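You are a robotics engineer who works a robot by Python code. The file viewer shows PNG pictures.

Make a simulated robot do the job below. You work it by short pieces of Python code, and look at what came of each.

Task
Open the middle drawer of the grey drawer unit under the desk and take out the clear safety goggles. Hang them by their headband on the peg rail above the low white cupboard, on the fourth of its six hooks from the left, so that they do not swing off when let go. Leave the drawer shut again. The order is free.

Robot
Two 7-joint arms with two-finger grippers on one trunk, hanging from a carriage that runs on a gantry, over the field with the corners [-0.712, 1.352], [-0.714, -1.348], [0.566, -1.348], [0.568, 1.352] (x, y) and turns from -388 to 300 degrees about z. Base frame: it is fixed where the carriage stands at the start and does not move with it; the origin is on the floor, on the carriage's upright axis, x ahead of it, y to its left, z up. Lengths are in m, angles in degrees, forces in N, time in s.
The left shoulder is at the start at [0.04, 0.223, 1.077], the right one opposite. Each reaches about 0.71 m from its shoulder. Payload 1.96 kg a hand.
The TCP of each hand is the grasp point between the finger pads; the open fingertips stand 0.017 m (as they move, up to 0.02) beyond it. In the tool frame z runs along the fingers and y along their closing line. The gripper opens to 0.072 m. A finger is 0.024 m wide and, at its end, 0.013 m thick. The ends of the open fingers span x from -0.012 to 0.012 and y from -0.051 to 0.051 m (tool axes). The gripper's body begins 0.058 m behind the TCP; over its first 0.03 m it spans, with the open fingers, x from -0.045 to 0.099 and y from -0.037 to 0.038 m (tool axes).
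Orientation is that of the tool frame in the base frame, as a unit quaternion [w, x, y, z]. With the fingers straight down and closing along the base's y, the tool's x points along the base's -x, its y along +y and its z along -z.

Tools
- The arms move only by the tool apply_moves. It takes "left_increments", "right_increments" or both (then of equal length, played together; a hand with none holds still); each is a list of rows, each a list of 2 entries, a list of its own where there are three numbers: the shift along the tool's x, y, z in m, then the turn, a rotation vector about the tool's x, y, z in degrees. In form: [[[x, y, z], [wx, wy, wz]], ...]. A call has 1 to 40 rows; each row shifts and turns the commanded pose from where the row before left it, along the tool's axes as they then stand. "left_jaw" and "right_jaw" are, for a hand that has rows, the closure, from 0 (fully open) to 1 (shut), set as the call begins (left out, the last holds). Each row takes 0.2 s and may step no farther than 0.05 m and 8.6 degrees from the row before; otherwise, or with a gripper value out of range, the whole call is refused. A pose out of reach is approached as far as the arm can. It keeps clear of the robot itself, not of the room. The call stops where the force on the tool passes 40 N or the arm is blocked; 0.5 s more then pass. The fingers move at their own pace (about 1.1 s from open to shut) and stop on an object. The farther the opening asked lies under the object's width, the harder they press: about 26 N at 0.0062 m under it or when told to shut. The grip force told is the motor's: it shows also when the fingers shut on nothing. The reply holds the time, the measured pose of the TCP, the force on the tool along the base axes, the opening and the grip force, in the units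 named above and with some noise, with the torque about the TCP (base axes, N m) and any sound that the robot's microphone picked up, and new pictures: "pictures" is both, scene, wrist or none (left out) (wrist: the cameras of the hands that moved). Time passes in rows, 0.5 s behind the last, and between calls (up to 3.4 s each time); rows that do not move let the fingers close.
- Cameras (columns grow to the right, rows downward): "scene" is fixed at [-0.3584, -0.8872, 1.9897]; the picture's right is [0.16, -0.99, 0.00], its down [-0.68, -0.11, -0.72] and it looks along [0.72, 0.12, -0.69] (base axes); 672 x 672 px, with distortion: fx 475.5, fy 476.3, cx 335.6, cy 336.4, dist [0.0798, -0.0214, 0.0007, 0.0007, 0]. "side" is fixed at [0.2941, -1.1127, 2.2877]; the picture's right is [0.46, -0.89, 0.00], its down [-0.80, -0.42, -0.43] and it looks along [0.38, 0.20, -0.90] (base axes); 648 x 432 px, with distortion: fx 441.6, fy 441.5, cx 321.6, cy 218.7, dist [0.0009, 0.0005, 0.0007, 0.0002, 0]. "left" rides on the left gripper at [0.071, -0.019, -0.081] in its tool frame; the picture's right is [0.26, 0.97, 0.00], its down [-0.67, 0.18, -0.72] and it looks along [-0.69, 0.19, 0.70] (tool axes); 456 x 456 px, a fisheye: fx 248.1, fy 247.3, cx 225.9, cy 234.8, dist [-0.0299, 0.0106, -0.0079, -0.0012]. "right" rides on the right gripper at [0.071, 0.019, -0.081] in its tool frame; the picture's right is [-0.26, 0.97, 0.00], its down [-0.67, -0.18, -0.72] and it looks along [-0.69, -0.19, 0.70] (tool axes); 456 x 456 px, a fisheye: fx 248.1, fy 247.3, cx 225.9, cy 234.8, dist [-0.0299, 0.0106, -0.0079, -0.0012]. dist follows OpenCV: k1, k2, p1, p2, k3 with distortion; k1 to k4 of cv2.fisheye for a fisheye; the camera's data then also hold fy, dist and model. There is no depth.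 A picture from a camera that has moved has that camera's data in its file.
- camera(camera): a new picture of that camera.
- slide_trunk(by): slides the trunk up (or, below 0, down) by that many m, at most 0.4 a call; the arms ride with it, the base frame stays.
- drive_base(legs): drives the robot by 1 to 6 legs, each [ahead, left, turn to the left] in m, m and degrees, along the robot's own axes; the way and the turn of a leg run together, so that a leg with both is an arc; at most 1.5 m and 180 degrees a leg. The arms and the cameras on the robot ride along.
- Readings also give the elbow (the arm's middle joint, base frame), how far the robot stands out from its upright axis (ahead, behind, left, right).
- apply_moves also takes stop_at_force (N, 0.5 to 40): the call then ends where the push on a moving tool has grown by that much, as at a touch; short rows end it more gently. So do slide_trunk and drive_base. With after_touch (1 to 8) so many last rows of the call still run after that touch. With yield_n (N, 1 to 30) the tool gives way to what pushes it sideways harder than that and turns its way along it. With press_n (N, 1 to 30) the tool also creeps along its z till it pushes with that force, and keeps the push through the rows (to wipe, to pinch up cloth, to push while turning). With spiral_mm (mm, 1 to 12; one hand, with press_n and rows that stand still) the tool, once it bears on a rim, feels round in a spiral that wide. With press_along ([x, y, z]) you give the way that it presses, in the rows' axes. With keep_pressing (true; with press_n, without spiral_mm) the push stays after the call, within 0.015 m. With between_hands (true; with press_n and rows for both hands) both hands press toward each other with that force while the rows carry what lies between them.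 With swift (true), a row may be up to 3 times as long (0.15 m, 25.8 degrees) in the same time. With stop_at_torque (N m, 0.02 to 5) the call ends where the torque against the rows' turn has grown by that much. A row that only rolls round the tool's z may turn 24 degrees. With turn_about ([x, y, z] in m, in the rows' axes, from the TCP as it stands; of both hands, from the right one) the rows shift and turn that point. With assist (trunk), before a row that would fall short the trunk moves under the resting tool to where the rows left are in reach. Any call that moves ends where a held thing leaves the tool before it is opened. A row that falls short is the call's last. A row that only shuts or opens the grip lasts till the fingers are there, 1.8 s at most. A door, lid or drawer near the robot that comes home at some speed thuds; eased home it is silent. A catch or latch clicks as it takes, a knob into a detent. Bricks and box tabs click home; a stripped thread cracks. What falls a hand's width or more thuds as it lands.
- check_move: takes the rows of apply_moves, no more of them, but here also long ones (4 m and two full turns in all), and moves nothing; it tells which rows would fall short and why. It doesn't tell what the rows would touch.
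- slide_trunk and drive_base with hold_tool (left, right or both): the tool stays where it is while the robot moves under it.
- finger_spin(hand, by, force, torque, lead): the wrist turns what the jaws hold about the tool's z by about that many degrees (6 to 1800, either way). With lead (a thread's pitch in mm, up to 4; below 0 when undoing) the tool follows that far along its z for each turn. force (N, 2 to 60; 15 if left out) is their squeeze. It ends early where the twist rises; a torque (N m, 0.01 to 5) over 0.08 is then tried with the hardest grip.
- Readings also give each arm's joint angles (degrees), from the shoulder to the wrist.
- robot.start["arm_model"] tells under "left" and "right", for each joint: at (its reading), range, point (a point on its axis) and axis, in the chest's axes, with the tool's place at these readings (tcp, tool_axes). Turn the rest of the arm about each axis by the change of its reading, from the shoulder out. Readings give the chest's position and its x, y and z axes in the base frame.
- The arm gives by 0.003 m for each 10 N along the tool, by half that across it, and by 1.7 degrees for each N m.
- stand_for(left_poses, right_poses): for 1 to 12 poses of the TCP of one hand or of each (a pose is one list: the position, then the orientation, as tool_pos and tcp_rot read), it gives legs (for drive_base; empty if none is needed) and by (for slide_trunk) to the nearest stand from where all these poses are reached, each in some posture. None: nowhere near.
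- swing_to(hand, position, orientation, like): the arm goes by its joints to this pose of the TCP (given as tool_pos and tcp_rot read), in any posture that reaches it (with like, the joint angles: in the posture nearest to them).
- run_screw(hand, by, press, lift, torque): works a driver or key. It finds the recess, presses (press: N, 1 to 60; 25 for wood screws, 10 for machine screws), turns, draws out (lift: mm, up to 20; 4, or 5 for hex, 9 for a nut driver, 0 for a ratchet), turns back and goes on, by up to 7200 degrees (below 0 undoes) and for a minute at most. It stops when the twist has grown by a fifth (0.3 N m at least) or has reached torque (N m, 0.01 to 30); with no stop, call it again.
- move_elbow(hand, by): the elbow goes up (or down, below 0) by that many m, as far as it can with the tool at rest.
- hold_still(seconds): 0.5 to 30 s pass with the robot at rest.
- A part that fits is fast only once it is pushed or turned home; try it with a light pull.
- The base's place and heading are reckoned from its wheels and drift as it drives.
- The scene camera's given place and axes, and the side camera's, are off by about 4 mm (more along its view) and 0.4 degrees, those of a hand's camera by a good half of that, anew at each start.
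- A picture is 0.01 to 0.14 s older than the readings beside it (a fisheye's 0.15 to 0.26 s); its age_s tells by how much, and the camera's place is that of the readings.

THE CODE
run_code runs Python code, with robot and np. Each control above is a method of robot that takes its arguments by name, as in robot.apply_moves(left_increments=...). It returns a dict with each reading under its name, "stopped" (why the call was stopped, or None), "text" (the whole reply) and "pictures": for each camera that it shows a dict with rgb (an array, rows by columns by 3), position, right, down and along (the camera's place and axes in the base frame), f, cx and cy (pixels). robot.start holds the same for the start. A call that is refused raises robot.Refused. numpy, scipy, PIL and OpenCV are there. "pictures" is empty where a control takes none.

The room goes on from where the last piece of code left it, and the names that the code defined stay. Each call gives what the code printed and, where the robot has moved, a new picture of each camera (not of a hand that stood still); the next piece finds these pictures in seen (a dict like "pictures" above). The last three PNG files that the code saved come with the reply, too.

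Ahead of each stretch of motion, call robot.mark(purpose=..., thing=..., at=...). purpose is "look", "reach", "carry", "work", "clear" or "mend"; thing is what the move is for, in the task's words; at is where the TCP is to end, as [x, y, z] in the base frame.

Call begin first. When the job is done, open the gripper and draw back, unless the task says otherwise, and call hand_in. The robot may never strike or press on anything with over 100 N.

Request:
begin()

```text
The code runs in /workdir/runs/start0.
clock: 0.0
left_tool_pos: [0.3103, -0.0197, 0.6635]
left_tcp_rot: [-0.001, 0.0, 1.0, 0.0]
left_contact_force: [0.5, -0.2, -0.1]
left_wrist_torque: [0.01, 0.04, 0.0]
left_gripper_width: 0.0722
left_finger_force: 0.1
left_joint angles: [87.2, -16.3, 44.5, 78.3, 45.4, -5.6, 8.0]
left_elbow: [0.2802, 0.1272, 1.0463]
right_tool_pos: [0.3573, -0.3809, 0.647]
right_tcp_rot: [0.0, 0.0, 1.0, 0.0]
right_contact_force: [-0.4, 0.2, -0.8]
right_wrist_torque: [-0.04, 0.01, 0.01]
right_gripper_width: 0.0719
right_finger_force: 0.1
right_joint angles: [97.2, 24.0, -6.7, 82.9, -3.9, -13.6, -23.7]
right_elbow: [0.2789, -0.3318, 1.0787]
trunk travel left (down, up): [-0.4, 0.44]
robot x, y, heading: [-0.0004, -0.0052, 0.1]
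stands out: [0.401, 0.094, 0.286, 0.433]
chest position: [0.0008, 0.0002, 1.0767]
chest axes: [[1.0, 0.0, 0.0], [0.0, 1.0, 0.0], [0.0, 0.0, 1.0]]
at 0 s; pictures: scene, right, left, side
```

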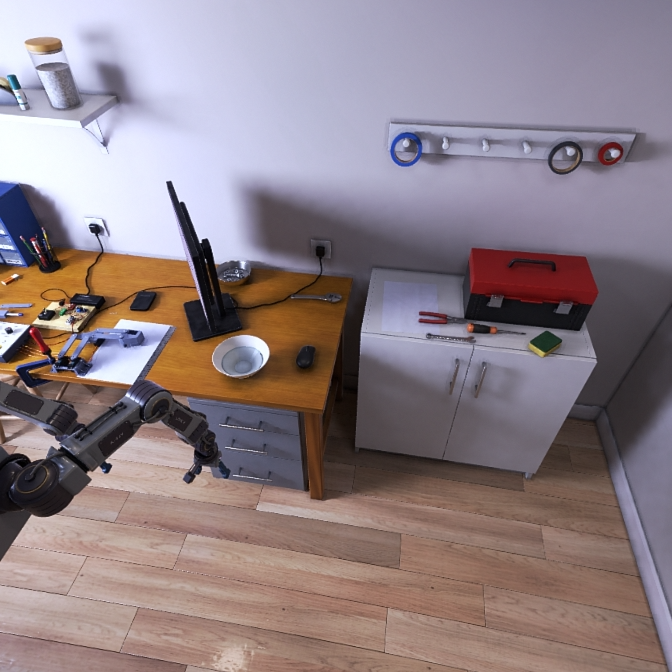

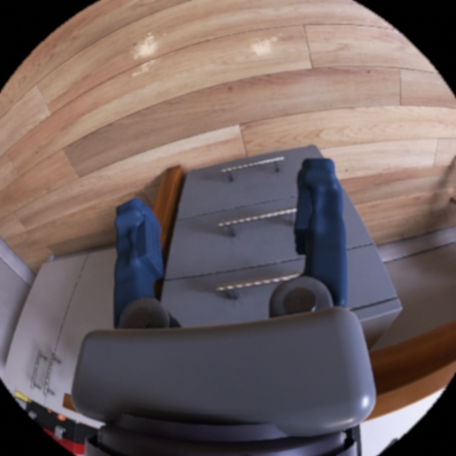

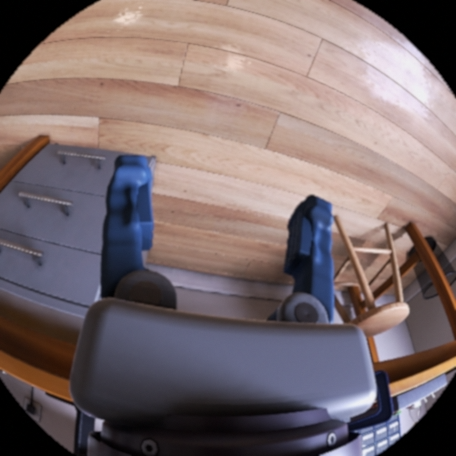

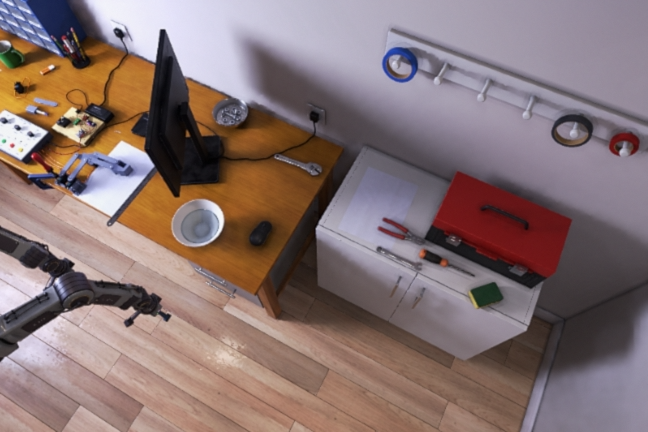

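```python
import numpy as np, cv2, json
from PIL import Image
s=robot.start
print(s.keys())
for k,v in s['pictures'].items():
    print(k,{a:(b if a!='rgb' else b.shape) for a,b in v.items()})
print(json.dumps(s['arm_model'],default=lambda o:np.array(o).tolist()))
print(s['text'])
```

```text
dict_keys(['stopped', 'text', 'clock', 'left_tool_pos', 'left_tcp_rot', 'left_contact_force', 'left_wrist_torque', 'left_gripper_width', 'left_finger_force', 'left_joint angles', 'left_elbow', 'right_tool_pos', 'right_tcp_rot', 'right_contact_force', 'right_wrist_torque', 'right_gripper_width', 'right_finger_force', 'right_joint angles', 'right_elbow', 'trunk travel left (down, up)', 'robot x, y, heading', 'stands out', 'chest position', 'chest axes', 'pictures', 'arm_model'])
scene {'position': array([-0.3584, -0.8872,  1.9897]), 'right': array([ 0.1606, -0.987 ,  0.    ]), 'down': array([-0.68  , -0.1106, -0.7249]), 'along': array([ 0.7154,  0.1164, -0.6889]), 'f': 475.5, 'cx': 335.6, 'cy': 336.4, 'fy': 476.3, 'dist': array([ 0.0798, -0.0214,  0.0007,  0.0007,  0.    ]), 'model': 'radial', 'age_s': 0.046, 'rgb': (672, 672, 3)}
right {'position': array([ 0.2841, -0.3615,  0.7303]), 'right': array([2.634e-01, 9.647e-01, 8.000e-04]), 'down': array([ 0.6745, -0.1847,  0.7148]), 'along': array([ 0.6897, -0.1877, -0.6993]), 'f': 248.1, 'cx': 225.9, 'cy': 234.8, 'fy': 247.3, 'dist': array([-0.0299,  0.0106, -0.0079, -0.0012]), 'model': 'fisheye', 'age_s': 0.17, 'rgb': (456, 456, 3)}
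left {'position': array([ 0.2407, -0.0383,  0.7446]), 'right': array([-2.620e-01,  9.651e-01, -3.000e-04]), 'down': array([0.6739, 0.1832, 0.7158]), 'along': array([ 0.6908,  0.1872, -0.6984]), 'f': 248.1, 'cx': 225.9, 'cy': 234.8, 'fy': 247.3, 'dist': array([-0.0299,  0.0106, -0.0079, -0.0012]), 'model': 'fisheye', 'age_s': 0.245, 'rgb': (456, 456, 3)}
side {'position': array([ 0.2941, -1.1127,  2.2877]), 'right': array([ 0.464 , -0.8859,  0.    ]), 'down': array([-0.8   , -0.419 , -0.4294]), 'along': array([ 0.3804,  0.1992, -0.9031]), 'f': 441.6, 'cx': 321.6, 'cy': 218.7, 'fy': 441.5, 'dist': array([0.0009, 0.0005, 0.0007, 0.0002, 0.    ]), 'model': 'radial', 'age_s': 0.04, 'rgb': (432, 648, 3)}
{"left": {"at": [87.25, -16.29, 44.45, 78.35, 45.42, -5.56, 8.02], "range": [[-66.0, 170.0], [-23.0, 147.0], [-147.0, 147.0], [2.0, 144.0], [-84.0, 84.0], [-115.0, 115.0], [-172.0, 172.0]], "point": [[0.04, 0.1579, 0.0], [0.04, 0.2227, 0.0], [0.115, 0.2008, -0.0036], [0.2834, 0.1309, -0.0315], [0.3043, -0.0188, -0.1713], [0.3109, -0.0198, -0.2404], [0.3109, -0.0198, -0.2954]], "axis": [[0.0, -1.0, 0.0], [0.048, 0.0, 0.9988], [-0.9587, 0.2805, 0.0461], [0.1664, 0.6852, -0.7091], [0.9855, -0.1389, 0.097], [-0.1396, -0.9902, 0.0002], [0.0, 0.0002, 1.0]], "slides": [false, false, false, false, false, false, false], "tcp": [0.3109, -0.0198, -0.4134], "tool_axes": [[-1.0, 0.0, 0.0], [0.0, 1.0, -0.0002], [0.0, -0.0002, -1.0]]}, "right": {"at": [97.16, 24.04, -6.72, 82.91, -3.88, -13.6, -23.72], "range": [[-66.0, 170.0], [-23.0, 147.0], [-147.0, 147.0], [2.0, 144.0], [-84.0, 84.0], [-115.0, 115.0], [-172.0, 172.0]], "point": [[0.04, -0.1579, 0.0], [0.04, -0.2227, 0.0], [0.1108, -0.2545, 0.0089], [0.2783, -0.3318, 0.0021], [0.3412, -0.3746, -0.1891], [0.3562, -0.3811, -0.2566], [0.3562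, -0.3811, -0.3116]], "axis": [[0.0, -1.0, 0.0], [0.1246, 0.0, -0.9922], [0.9062, -0.4073, 0.1138], [0.416, 0.907, -0.0658], [-0.8898, 0.391, -0.2353], [-0.4023, -0.9155, 0.0], [0.0001, -0.0001, -1.0]], "slides": [false, false, false, false, false, false, false], "tcp": [0.3562, -0.3811, -0.4296], "tool_axes": [[-1.0, 0.0001, -0.0001], [0.0001, 1.0, -0.0001], [0.0001, -0.0001, -1.0]]}}
clock: 0.0
left_tool_pos: [0.3103, -0.0197, 0.6635]
left_tcp_rot: [-0.001, 0.0, 1.0, 0.0]
left_contact_force: [0.5, -0.2, -0.1]
left_wrist_torque: [0.01, 0.04, 0.0]
left_gripper_width: 0.0722
left_finger_force: 0.1
left_joint angles: [87.2, -16.3, 44.5, 78.3, 45.4, -5.6, 8.0]
left_elbow: [0.2802, 0.1272, 1.0463]
right_tool_pos: [0.3573, -0.3809, 0.647]
right_tcp_rot: [0.0, 0.0, 1.0, 0.0]
right_contact_force: [-0.4, 0.2, -0.8]
right_wrist_torque: [-0.04, 0.01, 0.01]
right_gripper_width: 0.0719
right_finger_force: 0.1
right_joint angles: [97.2, 24.0, -6.7, 82.9, -3.9, -13.6, -23.7]
right_elbow: [0.2789, -0.3318, 1.0787]
trunk travel left (down, up): [-0.4, 0.44]
robot x, y, heading: [-0.0004, -0.0052, 0.1]
stands out: [0.401, 0.094, 0.286, 0.433]
chest position: [0.0008, 0.0002, 1.0767]
chest axes: [[1.0, 0.0, 0.0], [0.0, 1.0, 0.0], [0.0, 0.0, 1.0]]
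at 0 s; pictures: none, as the robot has not moved
```

```python
from scipy.spatial.transform import Rotation as Rot, Slerp
from scipy.optimize import least_squares
np.set_printoptions(precision=4,suppress=True)
def KK(c): return np.array([[c['f'],0,c['cx']],[0,c.get('fy',c['f']),c['cy']],[0,0,1.]])
def RR(c):
    R=np.array([c['right'],c['down'],c['along']],float)
    u,s_,vt=np.linalg.svd(R); return u@vt
def ray(c,u,v):
    p=np.array([[[u,v]]],float)
    if c['model']=='fisheye':
        x=(u-c['cx'])/c['f']; y=(v-c['cy'])/c['fy']; rd=np.hypot(x,y); k=c['dist']; th=rd
        for i in range(30):
            f=th*(1+k[0]*th**2+k[1]*th**4+k[2]*th**6+k[3]*th**8)-rd
            df=1+3*k[0]*th**2+5*k[1]*th**4+7*k[2]*th**6+9*k[3]*th**8
            th-=f/df
        d=np.array([np.sin(th)*x/max(rd,1e-9),np.sin(th)*y/max(rd,1e-9),np.cos(th)])
    else:
        q=cv2.undistortPoints(p,KK(c),np.array(c['dist'],float))[0,0]; d=np.array([q[0],q[1],1.])
    d=RR(c).T@d; return np.array(c['position'],float), d/np.linalg.norm(d)
def proj(c,P):
    P=np.atleast_2d(np.array(P,float)); X=(P-np.array(c['position']))@RR(c).T
    if c['model']=='fisheye':
        r=np.hypot(X[:,0],X[:,1]); th=np.arctan2(r,X[:,2]); k=c['dist']
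        rd=th*(1+k[0]*th**2+k[1]*th**4+k[2]*th**6+k[3]*th**8)
        o=np.c_[c['f']*rd*X[:,0]/np.maximum(r,1e-9)+c['cx'],c['fy']*rd*X[:,1]/np.maximum(r,1e-9)+c['cy']]
    else:
        o=cv2.projectPoints(X.reshape(-1,1,3),np.zeros(3),np.zeros(3),KK(c),np.array(c['dist'],float))[0].reshape(-1,2)
    return o if len(o)>1 else o[0]
def tri(obs):
    A=np.zeros((3,3));b=np.zeros(3)
    for c,u,v in obs:
        o,d=ray(c,u,v); M=np.eye(3)-np.outer(d,d); A+=M; b+=M@o
    P=np.linalg.solve(A,b)
    f=lambda P: np.concatenate([proj(c,P)-[u,v] for c,u,v in obs])
    r=least_squares(f,P); return r.x, r.fun
def onplane(c,u,v,ax,val):
    o,d=ray(c,u,v); return o+d*(val-o[ax])/d[ax]
def crop(c,x0,y0,x1,y1,sc,name,grid=10,pts=None,gamma=1.0):
    im=c['rgb'] if isinstance(c,dict) else c
    a=cv2.resize(np.ascontiguousarray(im[y0:y1,x0:x1]),None,fx=sc,fy=sc,interpolation=cv2.INTER_CUBIC)
    if gamma!=1: a=(255*(a/255.)**gamma).astype(np.uint8)
    a=a.copy()
    if grid:
        for x in range((x0//grid+1)*grid,x1,grid):
            X=int((x-x0+.5)*sc); cv2.line(a,(X,0),(X,8),(255,255,0),1); cv2.putText(a,str(x),(X-12,20),0,.35,(255,255,0),1)
        for y in range((y0//grid+1)*grid,y1,grid):
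            Y=int((y-y0+.5)*sc); cv2.line(a,(0,Y),(8,Y),(255,255,0),1); cv2.putText(a,str(y),(10,Y+4),0,.35,(255,255,0),1)
    if pts is not None:
        for p in np.atleast_2d(pts):
            cv2.circle(a,(int((p[0]-x0+.5)*sc),int((p[1]-y0+.5)*sc)),2,(0,255,0),-1)
    Image.fromarray(a).save(name)
P0=robot.start['pictures']
crop(P0['scene'],170,380,340,510,6,'a.png',gamma=.7)
crop(P0['scene'],380,105,650,190,4,'b.png')
crop(P0['side'],370,15,648,175,4,'c.png')
```

```text
at 0 s; pictures: a.png, b.png, c.png
```

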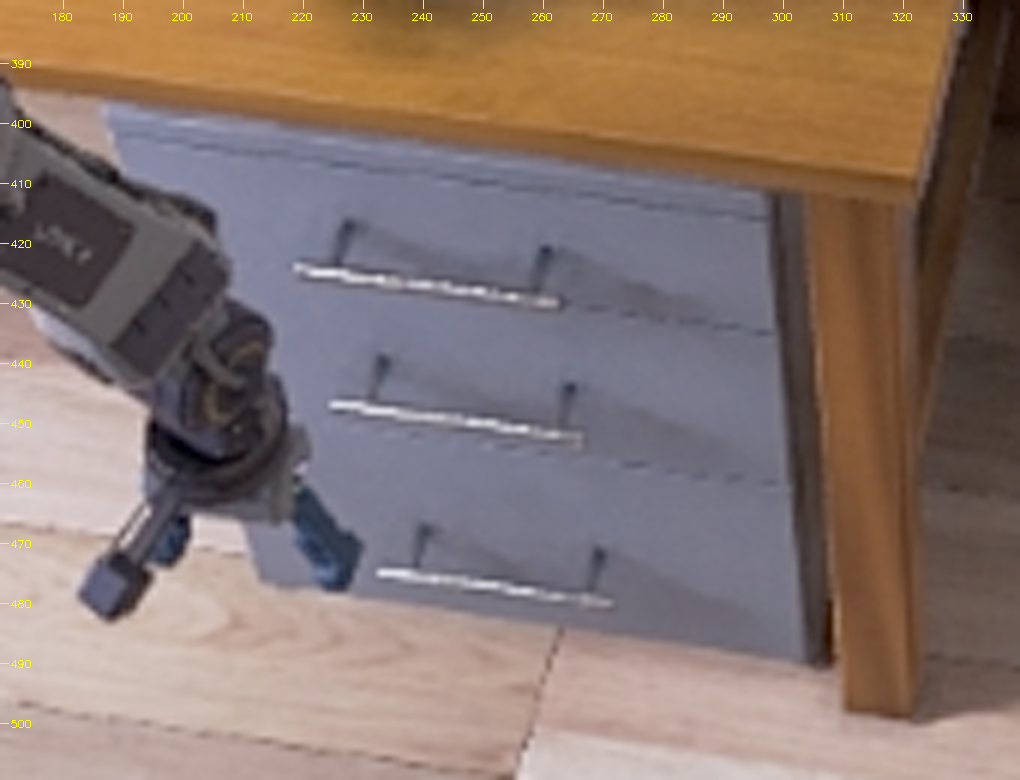

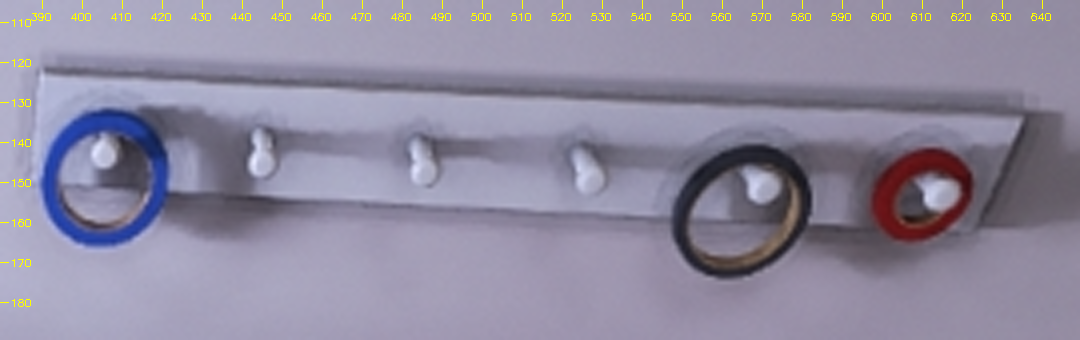

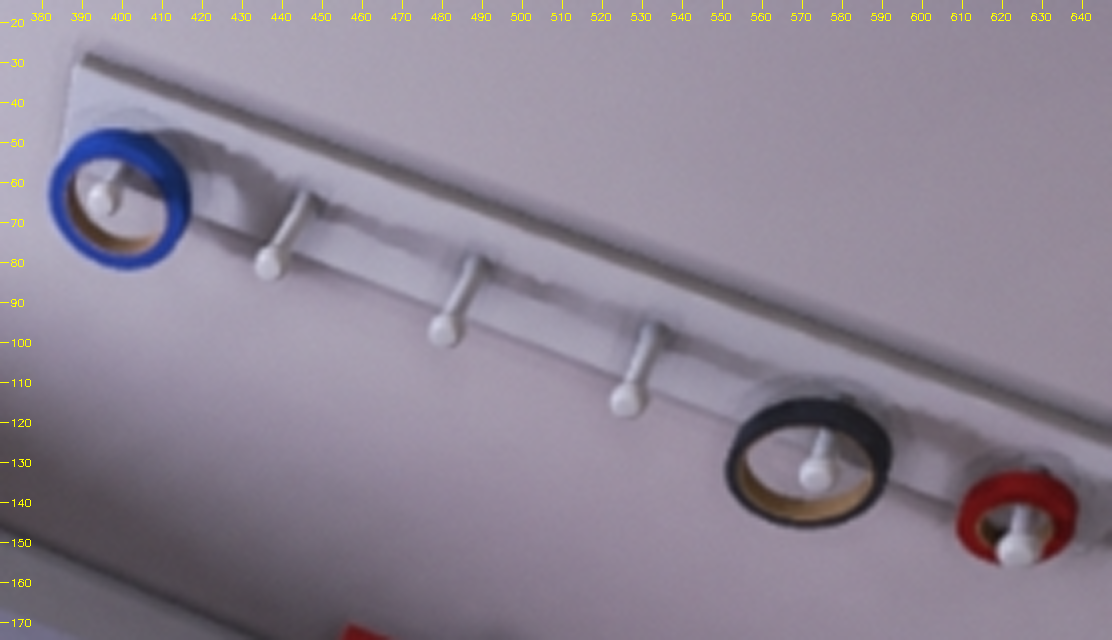

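```python
def shot(name,n=1):
    ims=[]
    for i in range(n):
        r=robot.camera(camera=name); c=r['pictures'][name]; ims.append(c['rgb'].astype(float))
    c=dict(c); c['rgb']=np.clip(np.mean(ims,0),0,255).round().astype(np.uint8); return c
C0={k:shot(k,6) for k in ['scene','side','left','right']}
crop(C0['right'],150,130,420,330,4,'a.png',gamma=.8)
crop(C0['left'],0,120,170,320,5,'b.png',gamma=.8)
crop(C0['side'],170,240,300,330,8,'c.png',gamma=.7)
for k in C0: print(k,C0[k]['position'],C0[k]['along'])
```

```text
scene [-0.3584 -0.8872  1.9897] [ 0.7154  0.1164 -0.6889]
side [ 0.2941 -1.1127  2.2877] [ 0.3804  0.1992 -0.9031]
left [ 0.2407 -0.0383  0.7446] [ 0.6908  0.1872 -0.6984]
right [ 0.2841 -0.3615  0.7303] [ 0.6897 -0.1877 -0.6993]
at 0 s; pictures: a.png, b.png, c.png
```

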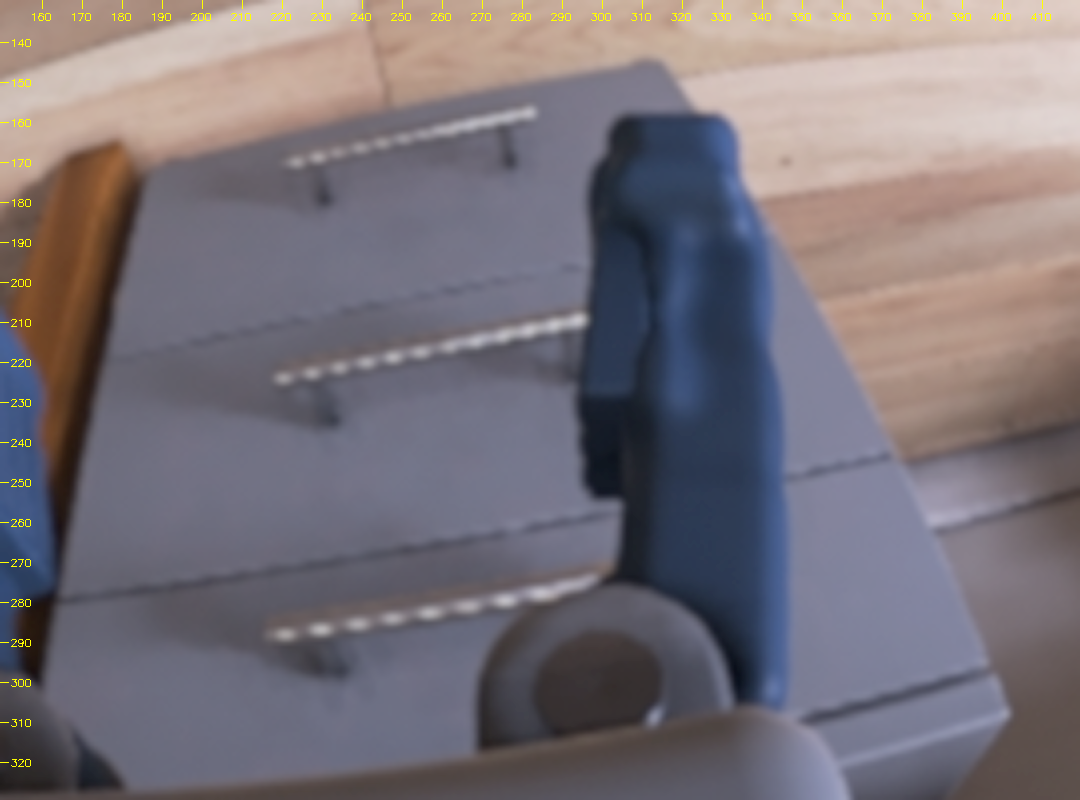

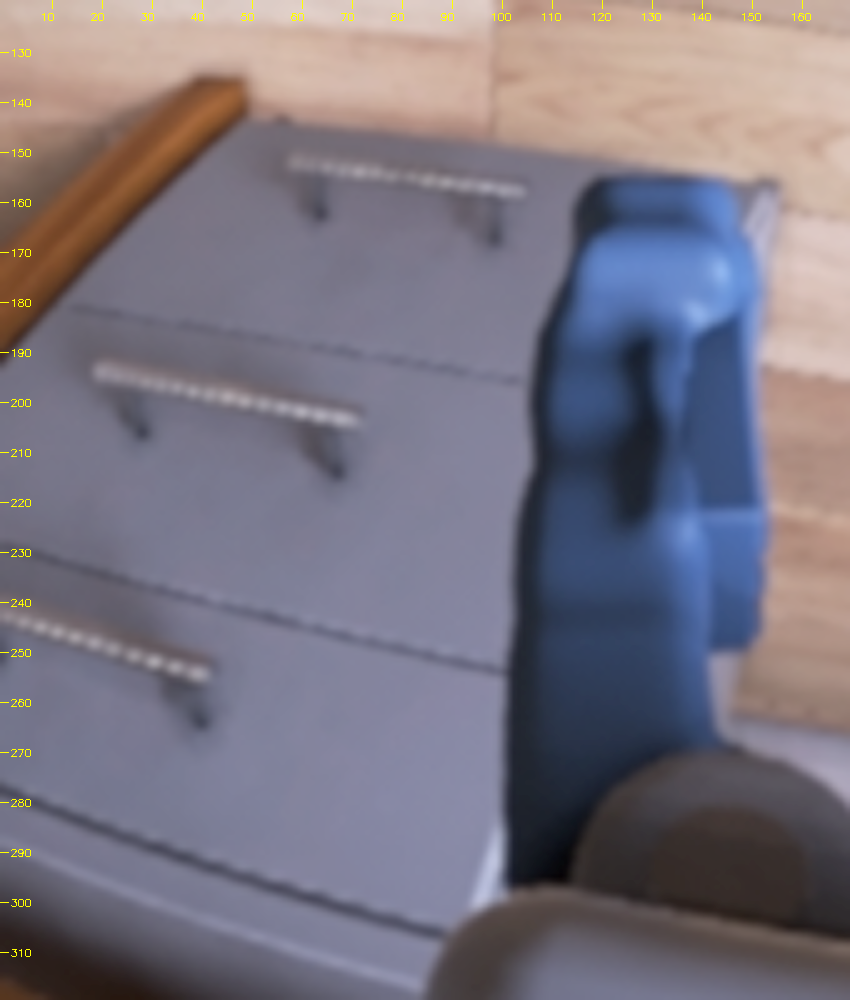

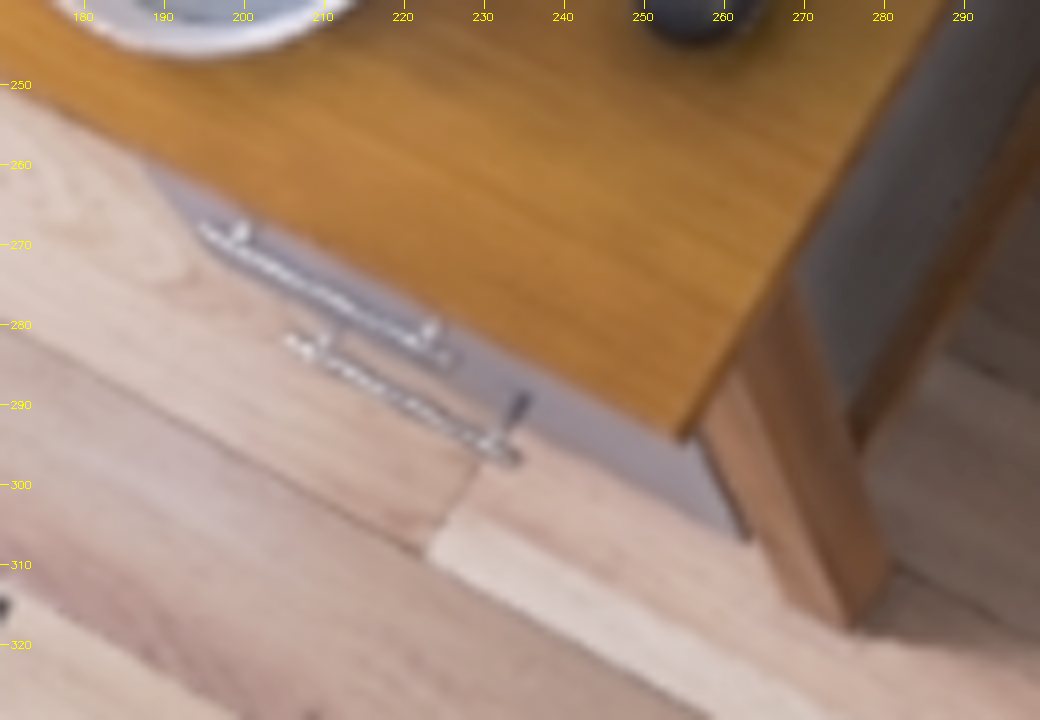

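```python
sc,sd,lc,rc=C0['scene'],C0['side'],C0['left'],C0['right']
T={
'midR':[(sc,266.5,452.5),(rc,218,224),(lc,18.5,193.5)],
'midL':[(sc,224.5,446.5),(lc,71.5,203.5)],
'midRpost':[(sc,264.5,444),(rc,233,235),(lc,28.5,206)],
'midLpost':[(sc,233.5,439.5),(lc,67.5,214)],
'topRpost':[(sc,260.7,421.2),(rc,234,297)],
'topLpost':[(sc,228,417.3),(lc,40.3,264)],
'botR':[(sc,271.5,480),(rc,221,170),(lc,57.5,151.5)],
'botL':[(sc,232.5,474.7),(rc,283.5,157.5),(lc,104.5,157.7)],
'botRpost':[(sc,269.6,471.5),(rc,230.5,180),(lc,63.7,162.5)],
'botLpost':[(sc,240.7,467.3),(rc,277,170),(lc,98.7,167.3)],
'mid_top_R':[(sc,298.5,434.8),(rc,163,280)],
'mid_bot_R':[(sc,301,460),(rc,175.5,219.5),(lc,13,180.5)],
'deskcorner':[(sc,322.5,409),(sd,255,294.3)],
'peg2':[(sc,445,145),(sd,436.7,80)],
'peg3':[(sc,485.7,147.5),(sd,480.5,97)],
'peg4':[(sc,527,149.2),(sd,526,114.3)],
'peg5':[(sc,570,151),(sd,573.5,132.5)],
'peg6':[(sc,614.3,152.7),(sd,624,151.5)],
'peg1':[(sc,405.5,142.5),(sd,394.8,63.5)],
'peg4base':[(sc,524.3,142),(sd,533,97)],
'peg3base':[(sc,484,140),(sd,488.5,80)],
'railTL':[(sc,390,122),(sd,389.5,30)],
}
for k,o in T.items():
    p,r=tri(o); print(k,p,r.round(1))
for k in ['midR','midL','midRpost']:
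    print(k,tri([o for o in T[k] if o[0] is not sc]) if len(T[k])>2 else '')
print(onplane(rc,372,243,0,0.735),onplane(rc,397,297,0,0.735))
```

```text
midR [ 0.6092 -0.4638  0.3701] [ 1.5  5.1  1.2  1.2 -0.   1.5]
midL [ 0.6108 -0.2919  0.372 ] [0.8 4.5 0.4 2.7]
midRpost [ 0.651  -0.4437  0.3656] [1.5 4.3 1.  0.7 0.1 1.6]
midLpost [ 0.6525 -0.3139  0.3665] [0.8 4.  0.5 2.5]
topRpost [ 0.6589 -0.4459  0.5118] [2.6 3.3 1.6 1.2]
topLpost [ 0.654  -0.3153  0.5147] [1.2 3.3 0.6 1.8]
botR [ 0.6084 -0.4601  0.1654] [ 0.2  5.   1.   1.6 -0.3  1.8]
botL [ 0.6093 -0.2929  0.165 ] [ 0.5  4.5  0.9  1.3 -0.1  1.6]
botRpost [ 0.6481 -0.4435  0.1616] [ 0.8  4.8  1.4  1.4 -0.4  1.6]
botLpost [ 0.649  -0.3152  0.159 ] [0.6 4.9 0.9 1.7 0.1 1.5]
mid_top_R [ 0.6482 -0.5881  0.4619] [1.8 4.8 1.8 2.2]
mid_bot_R [ 0.6539 -0.587   0.2745] [ 1.7  5.3  2.6  1.6 -1.2  1.2]
deskcorner [ 0.5652 -0.7     0.7717] [ 1.7  0.8 -1.5 -1.4]
peg2 [ 1.1877 -0.9894  1.3783] [ 1.9  1.  -1.4 -1.2]
peg3 [ 1.1874 -1.1129  1.3773] [ 1.9  0.9 -1.3 -1.2]
peg4 [ 1.1868 -1.2348  1.3781] [ 2.1  0.9 -1.4 -1.3]
peg5 [ 1.1855 -1.3571  1.3789] [ 2.1  0.9 -1.4 -1.3]
peg6 [ 1.1869 -1.4807  1.3784] [ 2.4  0.9 -1.6 -1.5]
peg1 [ 1.1893 -0.8662  1.3787] [ 1.9  1.  -1.4 -1.2]
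peg4base [ 1.2568 -1.2358  1.3724] [ 1.9  0.9 -1.3 -1.2]
peg3base [ 1.2586 -1.1128  1.3722] [ 1.9  0.9 -1.3 -1.2]
railTL [ 1.2671 -0.81    1.4089] [ 2.4  1.4 -1.8 -1.6]
midR (array([ 0.6083, -0.4662,  0.3665]), array([-0.038 , -0.1357, -0.0123,  0.1722]))
midL 
midRpost (array([ 0.6497, -0.4456,  0.3631]), array([-0.094 , -0.3624, -0.05  ,  0.4456]))
[ 0.735  -0.1304  0.3914] [ 0.735  -0.1263  0.5419]
at 0 s; pictures: none, as the robot has not moved
```

```python
AM=robot.start['arm_model']
def fk(side,q,chest=np.zeros(3),yaw=0):
    m=AM[side]; R=np.eye(3); t=np.zeros(3); pts=[]
    for i in range(7):
        p=np.array(m['point'][i]); a=np.array(m['axis'][i]); a=a/np.linalg.norm(a)
        pts.append(R@p+t)
        Ri=Rot.from_rotvec(a*np.radians(q[i]-m['at'][i])).as_matrix()
        t=R@(p-Ri@p)+t; R=R@Ri
    tcp=R@np.array(m['tcp'])+t; Rt=R@np.array(m['tool_axes']).T
    Y=Rot.from_euler('z',yaw,degrees=True).as_matrix()
    return Y@tcp+chest, Y@Rt, np.array(pts)@Y.T+chest
def ik(side,p,R,q0,chest,yaw=0,w=0.002):
    m=AM[side]; lo,hi=np.array(m['range']).T; q0=np.clip(np.array(q0,float),lo+1.1,hi-1.1)
    def f(q):
        a,b,_=fk(side,q,chest,yaw)
        return np.r_[(a-p)*100,Rot.from_matrix(b@R.T).as_rotvec()*20,w*(q-q0)]
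    r=least_squares(f,q0,bounds=(lo+1,hi-1))
    return r.x,np.linalg.norm(r.fun[:3])/100,np.degrees(np.linalg.norm(r.fun[3:6])/20)
def q2R(q): return Rot.from_quat([q[1],q[2],q[3],q[0]]).as_matrix()
def R2q(R):
    x,y,z,w=Rot.from_matrix(R).as_quat(); return [float(w),float(x),float(y),float(z)]
def Rzy(z,y):
    z=np.array(z,float);z/=np.linalg.norm(z);y=np.array(y,float);y-=z*(y@z);y/=np.linalg.norm(y);return np.c_[np.cross(y,z),y,z]
def Rzx(z,x):
    z=np.array(z,float);z/=np.linalg.norm(z);x=np.array(x,float);x-=z*(x@z);x/=np.linalg.norm(x);return np.c_[x,np.cross(z,x),z]
st=robot.start
for a in [20,30]:
  for sg in [1,-1]:
    ar=np.radians(a); Rh=Rzy([np.cos(ar),0,-np.sin(ar)],sg*np.array([np.sin(ar),0,np.cos(ar)]))
    for ch in [(0,0,.70),(0.0,-0.2,.72),(0.05,-0.25,.78),(0.08,-0.2,.8)]:
        q=st['right_joint angles']; out=[]
        for x in [0.52,0.609,0.5,0.4,0.3]:
            q,e,er=ik('right',np.array([x,-0.379,0.366]),Rh,q,np.array(ch))
            if x in(0.609,0.3): out.append((q.round(0).tolist(),round(e,3),round(er,1)))
        print(a,sg,ch,out)
Rh=Rzy([np.cos(.45),0,-np.sin(.45)],[-np.sin(.45),0,-np.cos(.45)])
r=robot.stand_for(right_poses=[[0.609,-0.379,0.366]+R2q(Rh),[0.3,-0.379,0.366]+R2q(Rh)],left_poses=[[0.45,-0.45,0.32,0,0,1,0],[0.45,-0.3,0.32,0,0,1,0],[0.42,-0.38,0.58,0,0,1,0]])
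print(r)
```

```text
20 1 (0, 0, 0.7) [([70.0, 34.0, 39.0, 40.0, -27.0, 15.0, 38.0], np.float64(0.0), np.float64(0.0)), ([59.0, 71.0, 25.0, 109.0, -83.0, 22.0, -23.0], np.float64(0.0), np.float64(0.0))]
20 1 (0.0, -0.2, 0.72) [([68.0, 17.0, 52.0, 51.0, -15.0, 37.0, 27.0], np.float64(0.0), np.float64(0.0)), ([7.0, 42.0, 88.0, 114.0, -83.0, 25.0, -71.0], np.float64(0.0), np.float64(0.0))]
20 1 (0.05, -0.25, 0.78) [([57.0, 9.0, 52.0, 44.0, -22.0, 43.0, 24.0], np.float64(0.0), np.float64(0.0)), ([61.0, -4.0, 14.0, 105.0, -5.0, 114.0, 71.0], np.float64(0.0), np.float64(0.1))]
20 1 (0.08, -0.2, 0.8) [([55.0, 17.0, 47.0, 50.0, -32.0, 44.0, 21.0], np.float64(0.0), np.float64(0.0)), ([-8.0, 34.0, 91.0, 91.0, -83.0, 10.0, -57.0], np.float64(0.0), np.float64(0.0))]
20 -1 (0, 0, 0.7) [([73.0, 2.0, -47.0, 45.0, -4.0, 44.0, -46.0], np.float64(0.0), np.float64(0.0)), ([73.0, -3.0, -36.0, 116.0, -2.0, 112.0, -56.0], np.float64(0.0), np.float64(0.0))]
20 -1 (0.0, -0.2, 0.72) [([77.0, -17.0, -21.0, 51.0, 17.0, 36.0, -56.0], np.float64(0.0), np.float64(0.0)), ([72.0, 18.0, 31.0, 119.0, 40.0, 112.0, -85.0], np.float64(0.0), np.float64(0.0))]
20 -1 (0.05, -0.25, 0.78) [([66.0, -19.0, -12.0, 43.0, 26.0, 40.0, -61.0], np.float64(0.0), np.float64(0.0)), ([61.0, -1.0, 19.0, 105.0, 5.0, 114.0, -104.0], np.float64(0.0), np.float64(0.1))]
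20 -1 (0.08, -0.2, 0.8) [([66.0, -15.0, -13.0, 52.0, 25.0, 50.0, -58.0], np.float64(0.0), np.float64(0.0)), ([57.0, -2.0, 7.0, 103.0, 0.0, 114.0, -97.0], np.float64(0.007), np.float64(2.2))]
30 1 (0, 0, 0.7) [([78.0, 35.0, 36.0, 46.0, -15.0, 10.0, 41.0], np.float64(0.0), np.float64(0.0)), ([84.0, 81.0, 12.0, 117.0, -61.0, 23.0, -20.0], np.float64(0.0), np.float64(0.0))]
30 1 (0.0, -0.2, 0.72) [([73.0, 19.0, 55.0, 55.0, 1.0, 32.0, 33.0], np.float64(0.0), np.float64(0.0)), ([87.0, -5.0, 0.0, 125.0, -27.0, 100.0, 65.0], np.float64(0.0), np.float64(0.0))]
30 1 (0.05, -0.25, 0.78) [([61.0, 13.0, 59.0, 53.0, -7.0, 41.0, 25.0], np.float64(0.0), np.float64(0.0)), ([67.0, -8.0, 6.0, 110.0, -33.0, 107.0, 53.0], np.float64(0.0), np.float64(0.0))]
30 1 (0.08, -0.2, 0.8) [([61.0, 21.0, 51.0, 60.0, -16.0, 42.0, 26.0], np.float64(0.0), np.float64(0.0)), ([58.0, -16.0, -14.0, 107.0, -48.0, 112.0, 58.0], np.float64(0.0), np.float64(0.0))]
30 -1 (0, 0, 0.7) [([79.0, 4.0, -43.0, 45.0, -19.0, 33.0, -60.0], np.float64(0.0), np.float64(0.0)), ([62.0, -19.0, -60.0, 120.0, -31.0, 105.0, -59.0], np.float64(0.0), np.float64(0.0))]
30 -1 (0.0, -0.2, 0.72) [([84.0, -16.0, -18.0, 55.0, 7.0, 27.0, -63.0], np.float64(0.0), np.float64(0.0)), ([79.0, 20.0, 31.0, 125.0, 38.0, 101.0, -89.0], np.float64(0.0), np.float64(0.0))]
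30 -1 (0.05, -0.25, 0.78) [([74.0, -19.0, -9.0, 51.0, 19.0, 32.0, -66.0], np.float64(0.0), np.float64(0.0)), ([54.0, 15.0, 45.0, 109.0, 51.0, 109.0, -85.0], np.float64(0.0), np.float64(0.0))]
30 -1 (0.08, -0.2, 0.8) [([72.0, -19.0, -18.0, 60.0, 18.0, 40.0, -55.0], np.float64(0.0), np.float64(0.0)), ([55.0, 13.0, 29.0, 108.0, 43.0, 111.0, -78.0], np.float64(0.0), np.float64(0.0))]
{'stopped': None, 'text': 'legs: [[0.3, -0.225, 0.0], [0.0, 0.0, -60.0]]\nby: -0.4', 'legs': [[0.3, -0.225, 0.0], [0.0, 0.0, -60.0]], 'by': -0.4, 'pictures': {}}
at 0 s; pictures: scene, side
```

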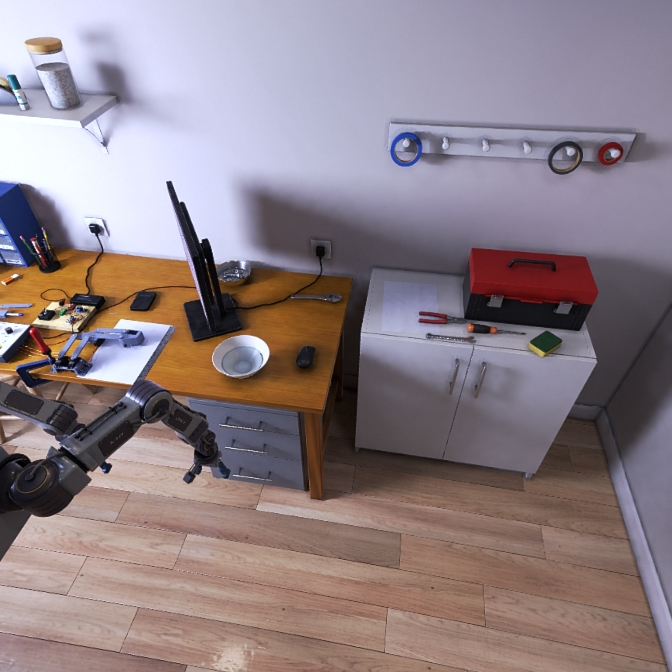

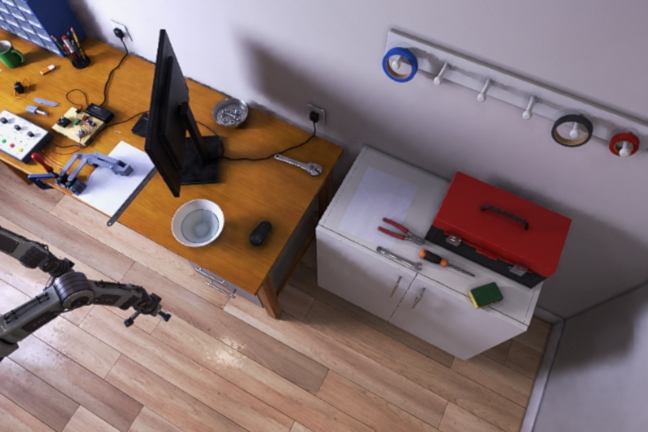

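```python
_,_,pr=fk('right',st['right_joint angles'],np.array(st['chest position']))
_,_,pl=fk('left',st['left_joint angles'],np.array(st['chest position']))
tc=np.array(st['right_tool_pos'])
extra=[tc+[0,.0425,-.017],tc+[0,-.0425,-.017],rc['position']]
pts=proj(sc,np.r_[pr,pl,extra,[[0,0,z] for z in(1.077,.9,.7,.5)]])
crop(sc,0,360,250,600,4,'a.png',pts=pts,gamma=.7)
crop(sd,0,210,200,380,5,'b.png',pts=proj(sd,np.r_[pr,pl,extra]),gamma=.7)
print('floor corner',onplane(sc,600,420,2,0),onplane(sc,655,672,2,0), onplane(sd,555,322,2,0),onplane(sd,525,430,2,0))
for o in [[(sc,361,333),(sd,317,228)],[(sc,596,360),(sd,528,325)],[(sc,471,249),(sd,458,172)],[(sc,598,291),(sd,554,275)],[(sc,167,182),(sd,162,30)]]: print(tri(o))
def Rhand(a,sg,yaw=0):
    ar=np.radians(a); return Rot.from_euler('z',yaw,degrees=True).as_matrix()@Rzy([np.cos(ar),0,-np.sin(ar)],sg*np.array([np.sin(ar),0,np.cos(ar)]))
for a in (25,35):
  for sg in (1,-1):
    Rh=Rhand(a,sg); rp=[[0.609,-0.379,0.366]+R2q(Rh),[0.33,-0.379,0.366]+R2q(Rh)]
    print(a,sg,robot.stand_for(right_poses=rp)['text'].replace('\n',' '),'|',robot.stand_for(right_poses=rp,left_poses=[[0.46,-0.38,0.32,0,0,1,0]])['text'].replace('\n',' '))
```

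```text
floor corner [ 1.3212 -1.9591 -0.    ] [ 0.2584 -1.8809  0.    ] [ 1.294 -1.948  0.   ] [ 0.731  -1.9556  0.    ]
(array([ 0.8678, -0.7863,  0.8355]), array([ 2.0896,  1.0338, -1.767 , -1.599 ]))
(array([ 0.8889, -1.5699,  0.8135]), array([ 1.4908,  0.4744, -1.1617, -1.1475]))
(array([ 1.2147, -1.1497,  0.995 ]), array([ 2.5544,  1.1429, -1.9141, -1.779 ]))
(array([ 0.9899, -1.5289,  1.0191]), array([ 2.9569,  1.0113, -2.184 , -2.1435]))
(array([ 1.1316, -0.0505,  1.2063]), array([ 2.3831,  1.7222, -2.1813, -1.789 ]))
25 1 legs: [[0.075, -0.075, 0.0]] by: -0.4 | legs: [[0.375, -0.3, 0.0], [0.0, 0.0, -15.0]] by: -0.3
25 -1 legs: [[0.075, -0.075, 0.0]] by: -0.4 | legs: [[0.3, -0.3, 0.0]] by: -0.3
35 1 legs: [[0.075, -0.075, 0.0]] by: -0.4 | legs: [[0.3, -0.375, 0.0]] by: -0.3
35 -1 legs: [[0.075, -0.075, 0.0]] by: -0.4 | legs: [[0.3, -0.3, 0.0]] by: -0.4
at 0 s; pictures: scene, side, a.png, b.png
```

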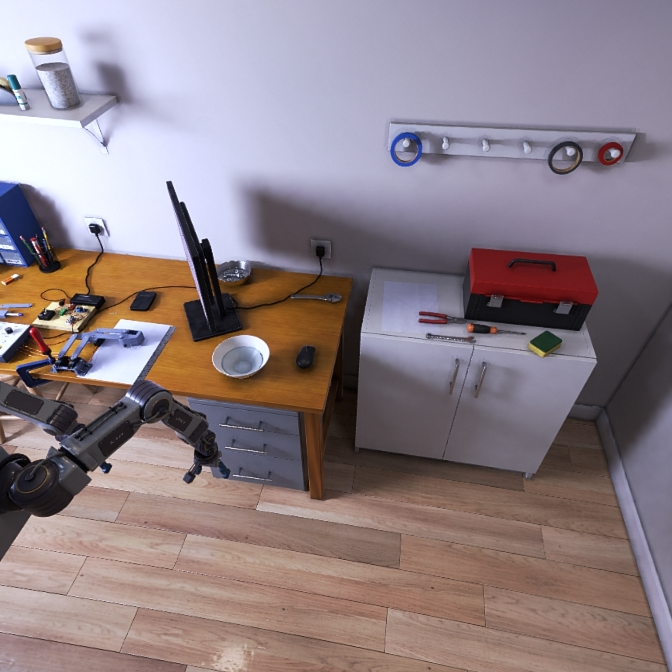

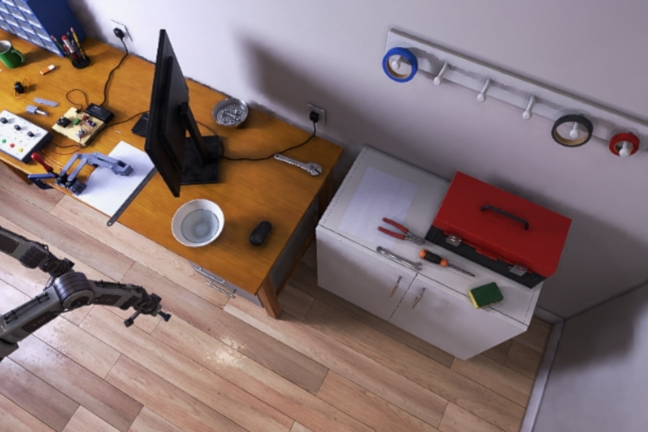

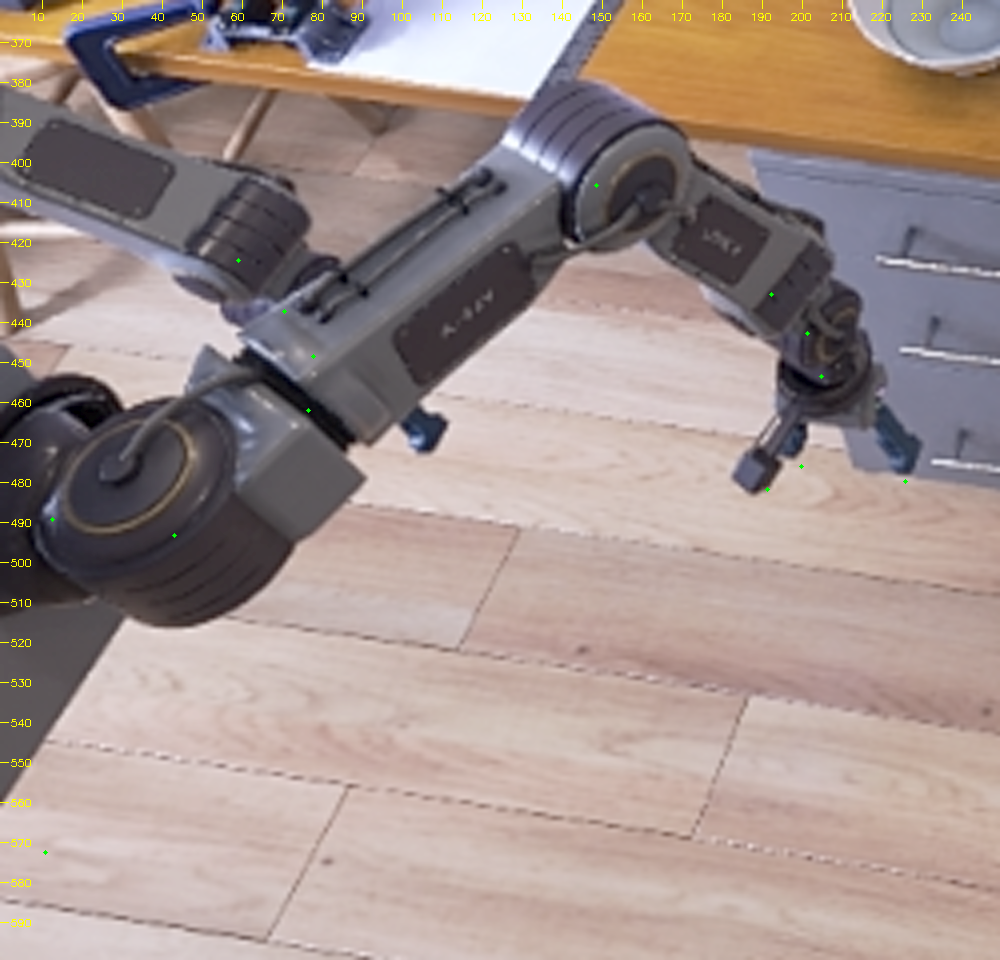

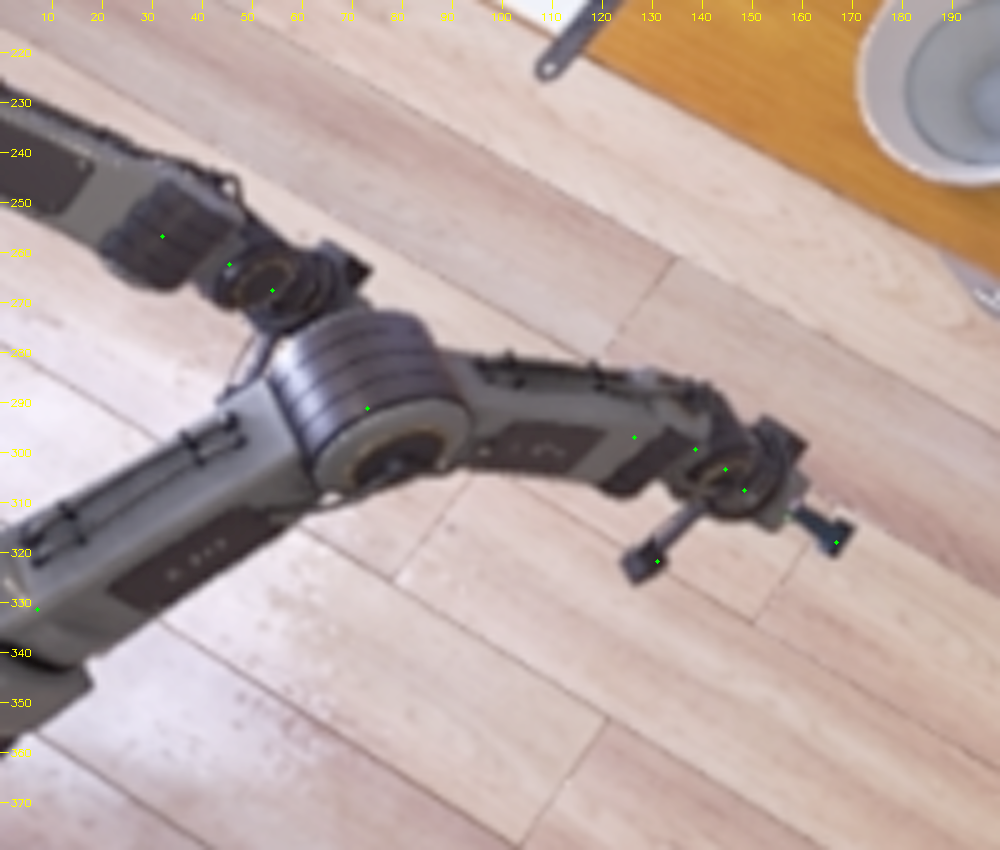

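```python
import time,itertools
def rod(a,t):
    K=np.array([[0,-a[2],a[1]],[a[2],0,-a[0]],[-a[1],a[0],0]]); return np.eye(3)+np.sin(t)*K+(1-np.cos(t))*K@K
MOD={s_:dict(P=np.array(AM[s_]['point']),A=np.array(AM[s_]['axis'])/np.linalg.norm(AM[s_]['axis'],axis=1)[:,None],at=np.radians(AM[s_]['at']),lo=np.radians(np.array(AM[s_]['range'])[:,0]),hi=np.radians(np.array(AM[s_]['range'])[:,1]),tcp=np.array(AM[s_]['tcp']),T=np.array(AM[s_]['tool_axes']).T) for s_ in('left','right')}
def fkj(m,q):
    R=np.eye(3);t=np.zeros(3);P=np.zeros((7,3));A=np.zeros((7,3))
    for i in range(7):
        p=m['P'][i];P[i]=R@p+t;A[i]=R@m['A'][i];Ri=rod(m['A'][i],q[i]-m['at'][i]);t=R@(p-Ri@p)+t;R=R@Ri
    tcp=R@m['tcp']+t
    return tcp,R@m['T'],P,np.r_[np.cross(A,tcp-P).T,A.T*0.2]
def ik2(side,p,R,q0,chest,yaw=0,it=40,cen=0.3):
    m=MOD[side];Y=rod([0,0,1],np.radians(yaw));p=Y.T@(np.array(p)-chest);R=Y.T@R;q=np.radians(np.array(q0,float))
    for k in range(it):
        a,b,P,J=fkj(m,q);e=np.r_[p-a,0.2*cv2.Rodrigues(R@b.T)[0].ravel()]
        Ji=J.T@np.linalg.inv(J@J.T+1e-4*np.eye(6))
        g=np.exp(-(q-m['lo'])/0.25)-np.exp(-(m['hi']-q)/0.25)
        dq=Ji@e+(cen if k<it-6 else 0)*(np.eye(7)-Ji@J)@g
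        n=np.abs(dq).max(); dq*=min(1,0.3/max(n,1e-9)); q=np.clip(q+dq,m['lo'],m['hi'])
    a,b,P,J=fkj(m,q);e=np.r_[p-a,0.2*cv2.Rodrigues(R@b.T)[0].ravel()]
    mar=np.degrees(np.minimum(q-m['lo'],m['hi']-q))
    return np.degrees(q),np.linalg.norm(e),mar,P@Y.T+chest
Rd=q2R([0,0,1,0])
t0=time.time();res=[]
for x0,y0,yaw,h in itertools.product([0.0,0.05,0.1,0.15],[-0.1,-0.2,-0.3,-0.4],[0,-15,-30,-45],[0.70,0.77]):
    ch=np.array([x0,y0,h]); ml=99
    for p in [(0.5,-0.48,0.31),(0.5,-0.28,0.31),(0.42,-0.38,0.55)]:
        q,e,mar,P=ik2('left',p,Rd,st['left_joint angles'],ch,yaw,it=25)
        ml=min(ml,mar[:6].min()-1000*e)
        if ml<-5: break
    if ml<-5: continue
    for a,hy in [(25,0),(40,0),(30,-25),(30,25)]:
        Rh=Rhand(a,-1)@rod([0,1,0],np.radians(-hy)); q=st['right_joint angles']; mr=99
        for x in (0.609,0.46,0.32):
            q,e,mar,P=ik2('right',(x,-0.379,0.366),Rh,q,ch,yaw,it=25); mr=min(mr,mar[:6].min()-1000*e)
        res.append((min(ml,mr),ml,mr,x0,y0,yaw,h,a,hy,np.linalg.norm(P[5,:2]-ch[:2]),Rh[1,2]))
res.sort(reverse=True)
for r in res[:30]: print(np.array(r).round(2).tolist())
print(time.time()-t0,len(res))
```

```text
[5.08, 14.56, 5.08, 0.15, -0.3, -30.0, 0.7, 40.0, 0.0, 0.09, 0.0]
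[3.34, 9.88, 3.34, 0.15, -0.4, -15.0, 0.7, 30.0, 25.0, 0.06, 0.42]
[3.28, 14.56, 3.28, 0.15, -0.3, -30.0, 0.7, 25.0, 0.0, 0.08, 0.0]
[1.95, 9.88, 1.95, 0.15, -0.4, -15.0, 0.7, 40.0, 0.0, 0.04, 0.0]
[-6.18, 7.84, -6.18, 0.15, -0.3, -30.0, 0.77, 40.0, 0.0, 0.09, 0.0]
[-11.75, 10.63, -11.75, 0.15, -0.4, -15.0, 0.77, 40.0, 0.0, 0.04, 0.0]
[-14.17, 12.39, -14.17, 0.15, -0.2, -45.0, 0.7, 40.0, 0.0, 0.19, 0.0]
[-20.17, 13.79, -20.17, 0.1, -0.4, -15.0, 0.7, 30.0, 25.0, 0.11, 0.42]
[-20.79, 12.39, -20.79, 0.15, -0.2, -45.0, 0.7, 25.0, 0.0, 0.19, 0.0]
[-22.26, 7.84, -22.26, 0.15, -0.3, -30.0, 0.77, 25.0, 0.0, 0.08, 0.0]
[-22.78, 13.79, -22.78, 0.1, -0.4, -15.0, 0.7, 25.0, 0.0, 0.07, 0.0]
[-25.95, 9.88, -25.95, 0.15, -0.4, -15.0, 0.7, 25.0, 0.0, 0.02, 0.0]
[-27.29, 12.91, -27.29, 0.1, -0.3, -30.0, 0.7, 25.0, 0.0, 0.1, 0.0]
[-31.26, 3.12, -31.26, 0.15, -0.2, -45.0, 0.77, 30.0, 25.0, 0.25, 0.42]
[-38.8, 10.63, -38.8, 0.15, -0.4, -15.0, 0.77, 25.0, 0.0, 0.02, 0.0]
[-39.37, 13.79, -39.37, 0.1, -0.4, -15.0, 0.7, 40.0, 0.0, 0.09, 0.0]
[-51.41, 12.39, -51.41, 0.15, -0.2, -45.0, 0.7, 30.0, 25.0, 0.25, 0.42]
[-55.19, 12.91, -55.19, 0.1, -0.3, -30.0, 0.7, 40.0, 0.0, 0.12, 0.0]
[-58.72, 12.91, -58.72, 0.1, -0.3, -30.0, 0.7, 30.0, 25.0, 0.17, 0.42]
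[-62.54, 7.2, -62.54, 0.05, -0.4, -15.0, 0.7, 30.0, 25.0, 0.15, 0.42]
[-69.68, 11.25, -69.68, 0.1, -0.2, -45.0, 0.7, 30.0, 25.0, 0.27, 0.42]
[-74.61, 10.63, -74.61, 0.15, -0.4, -15.0, 0.77, 30.0, 25.0, 0.1, 0.42]
[-75.47, 2.59, -75.47, 0.15, -0.3, -45.0, 0.7, 30.0, 25.0, 0.16, 0.42]
[-79.82, 7.84, -79.82, 0.15, -0.3, -30.0, 0.77, 30.0, 25.0, 0.15, 0.42]
[-86.0, 2.59, -86.0, 0.15, -0.3, -45.0, 0.7, 25.0, 0.0, 0.08, 0.0]
[-94.35, 12.39, -94.35, 0.15, -0.2, -45.0, 0.7, 30.0, -25.0, 0.11, -0.42]
[-94.51, 3.46, -94.51, 0.15, -0.3, -45.0, 0.77, 30.0, 25.0, 0.17, 0.42]
[-101.93, 2.59, -101.93, 0.15, -0.3, -45.0, 0.7, 40.0, 0.0, 0.09, 0.0]
[-104.91, 3.12, -104.91, 0.15, -0.2, -45.0, 0.77, 40.0, 0.0, 0.18, 0.0]
[-110.25, 14.56, -110.25, 0.15, -0.3, -30.0, 0.7, 30.0, -25.0, 0.03, -0.42]
11.48715615272522 144
at 0 s; pictures: none, as the robot has not moved
```

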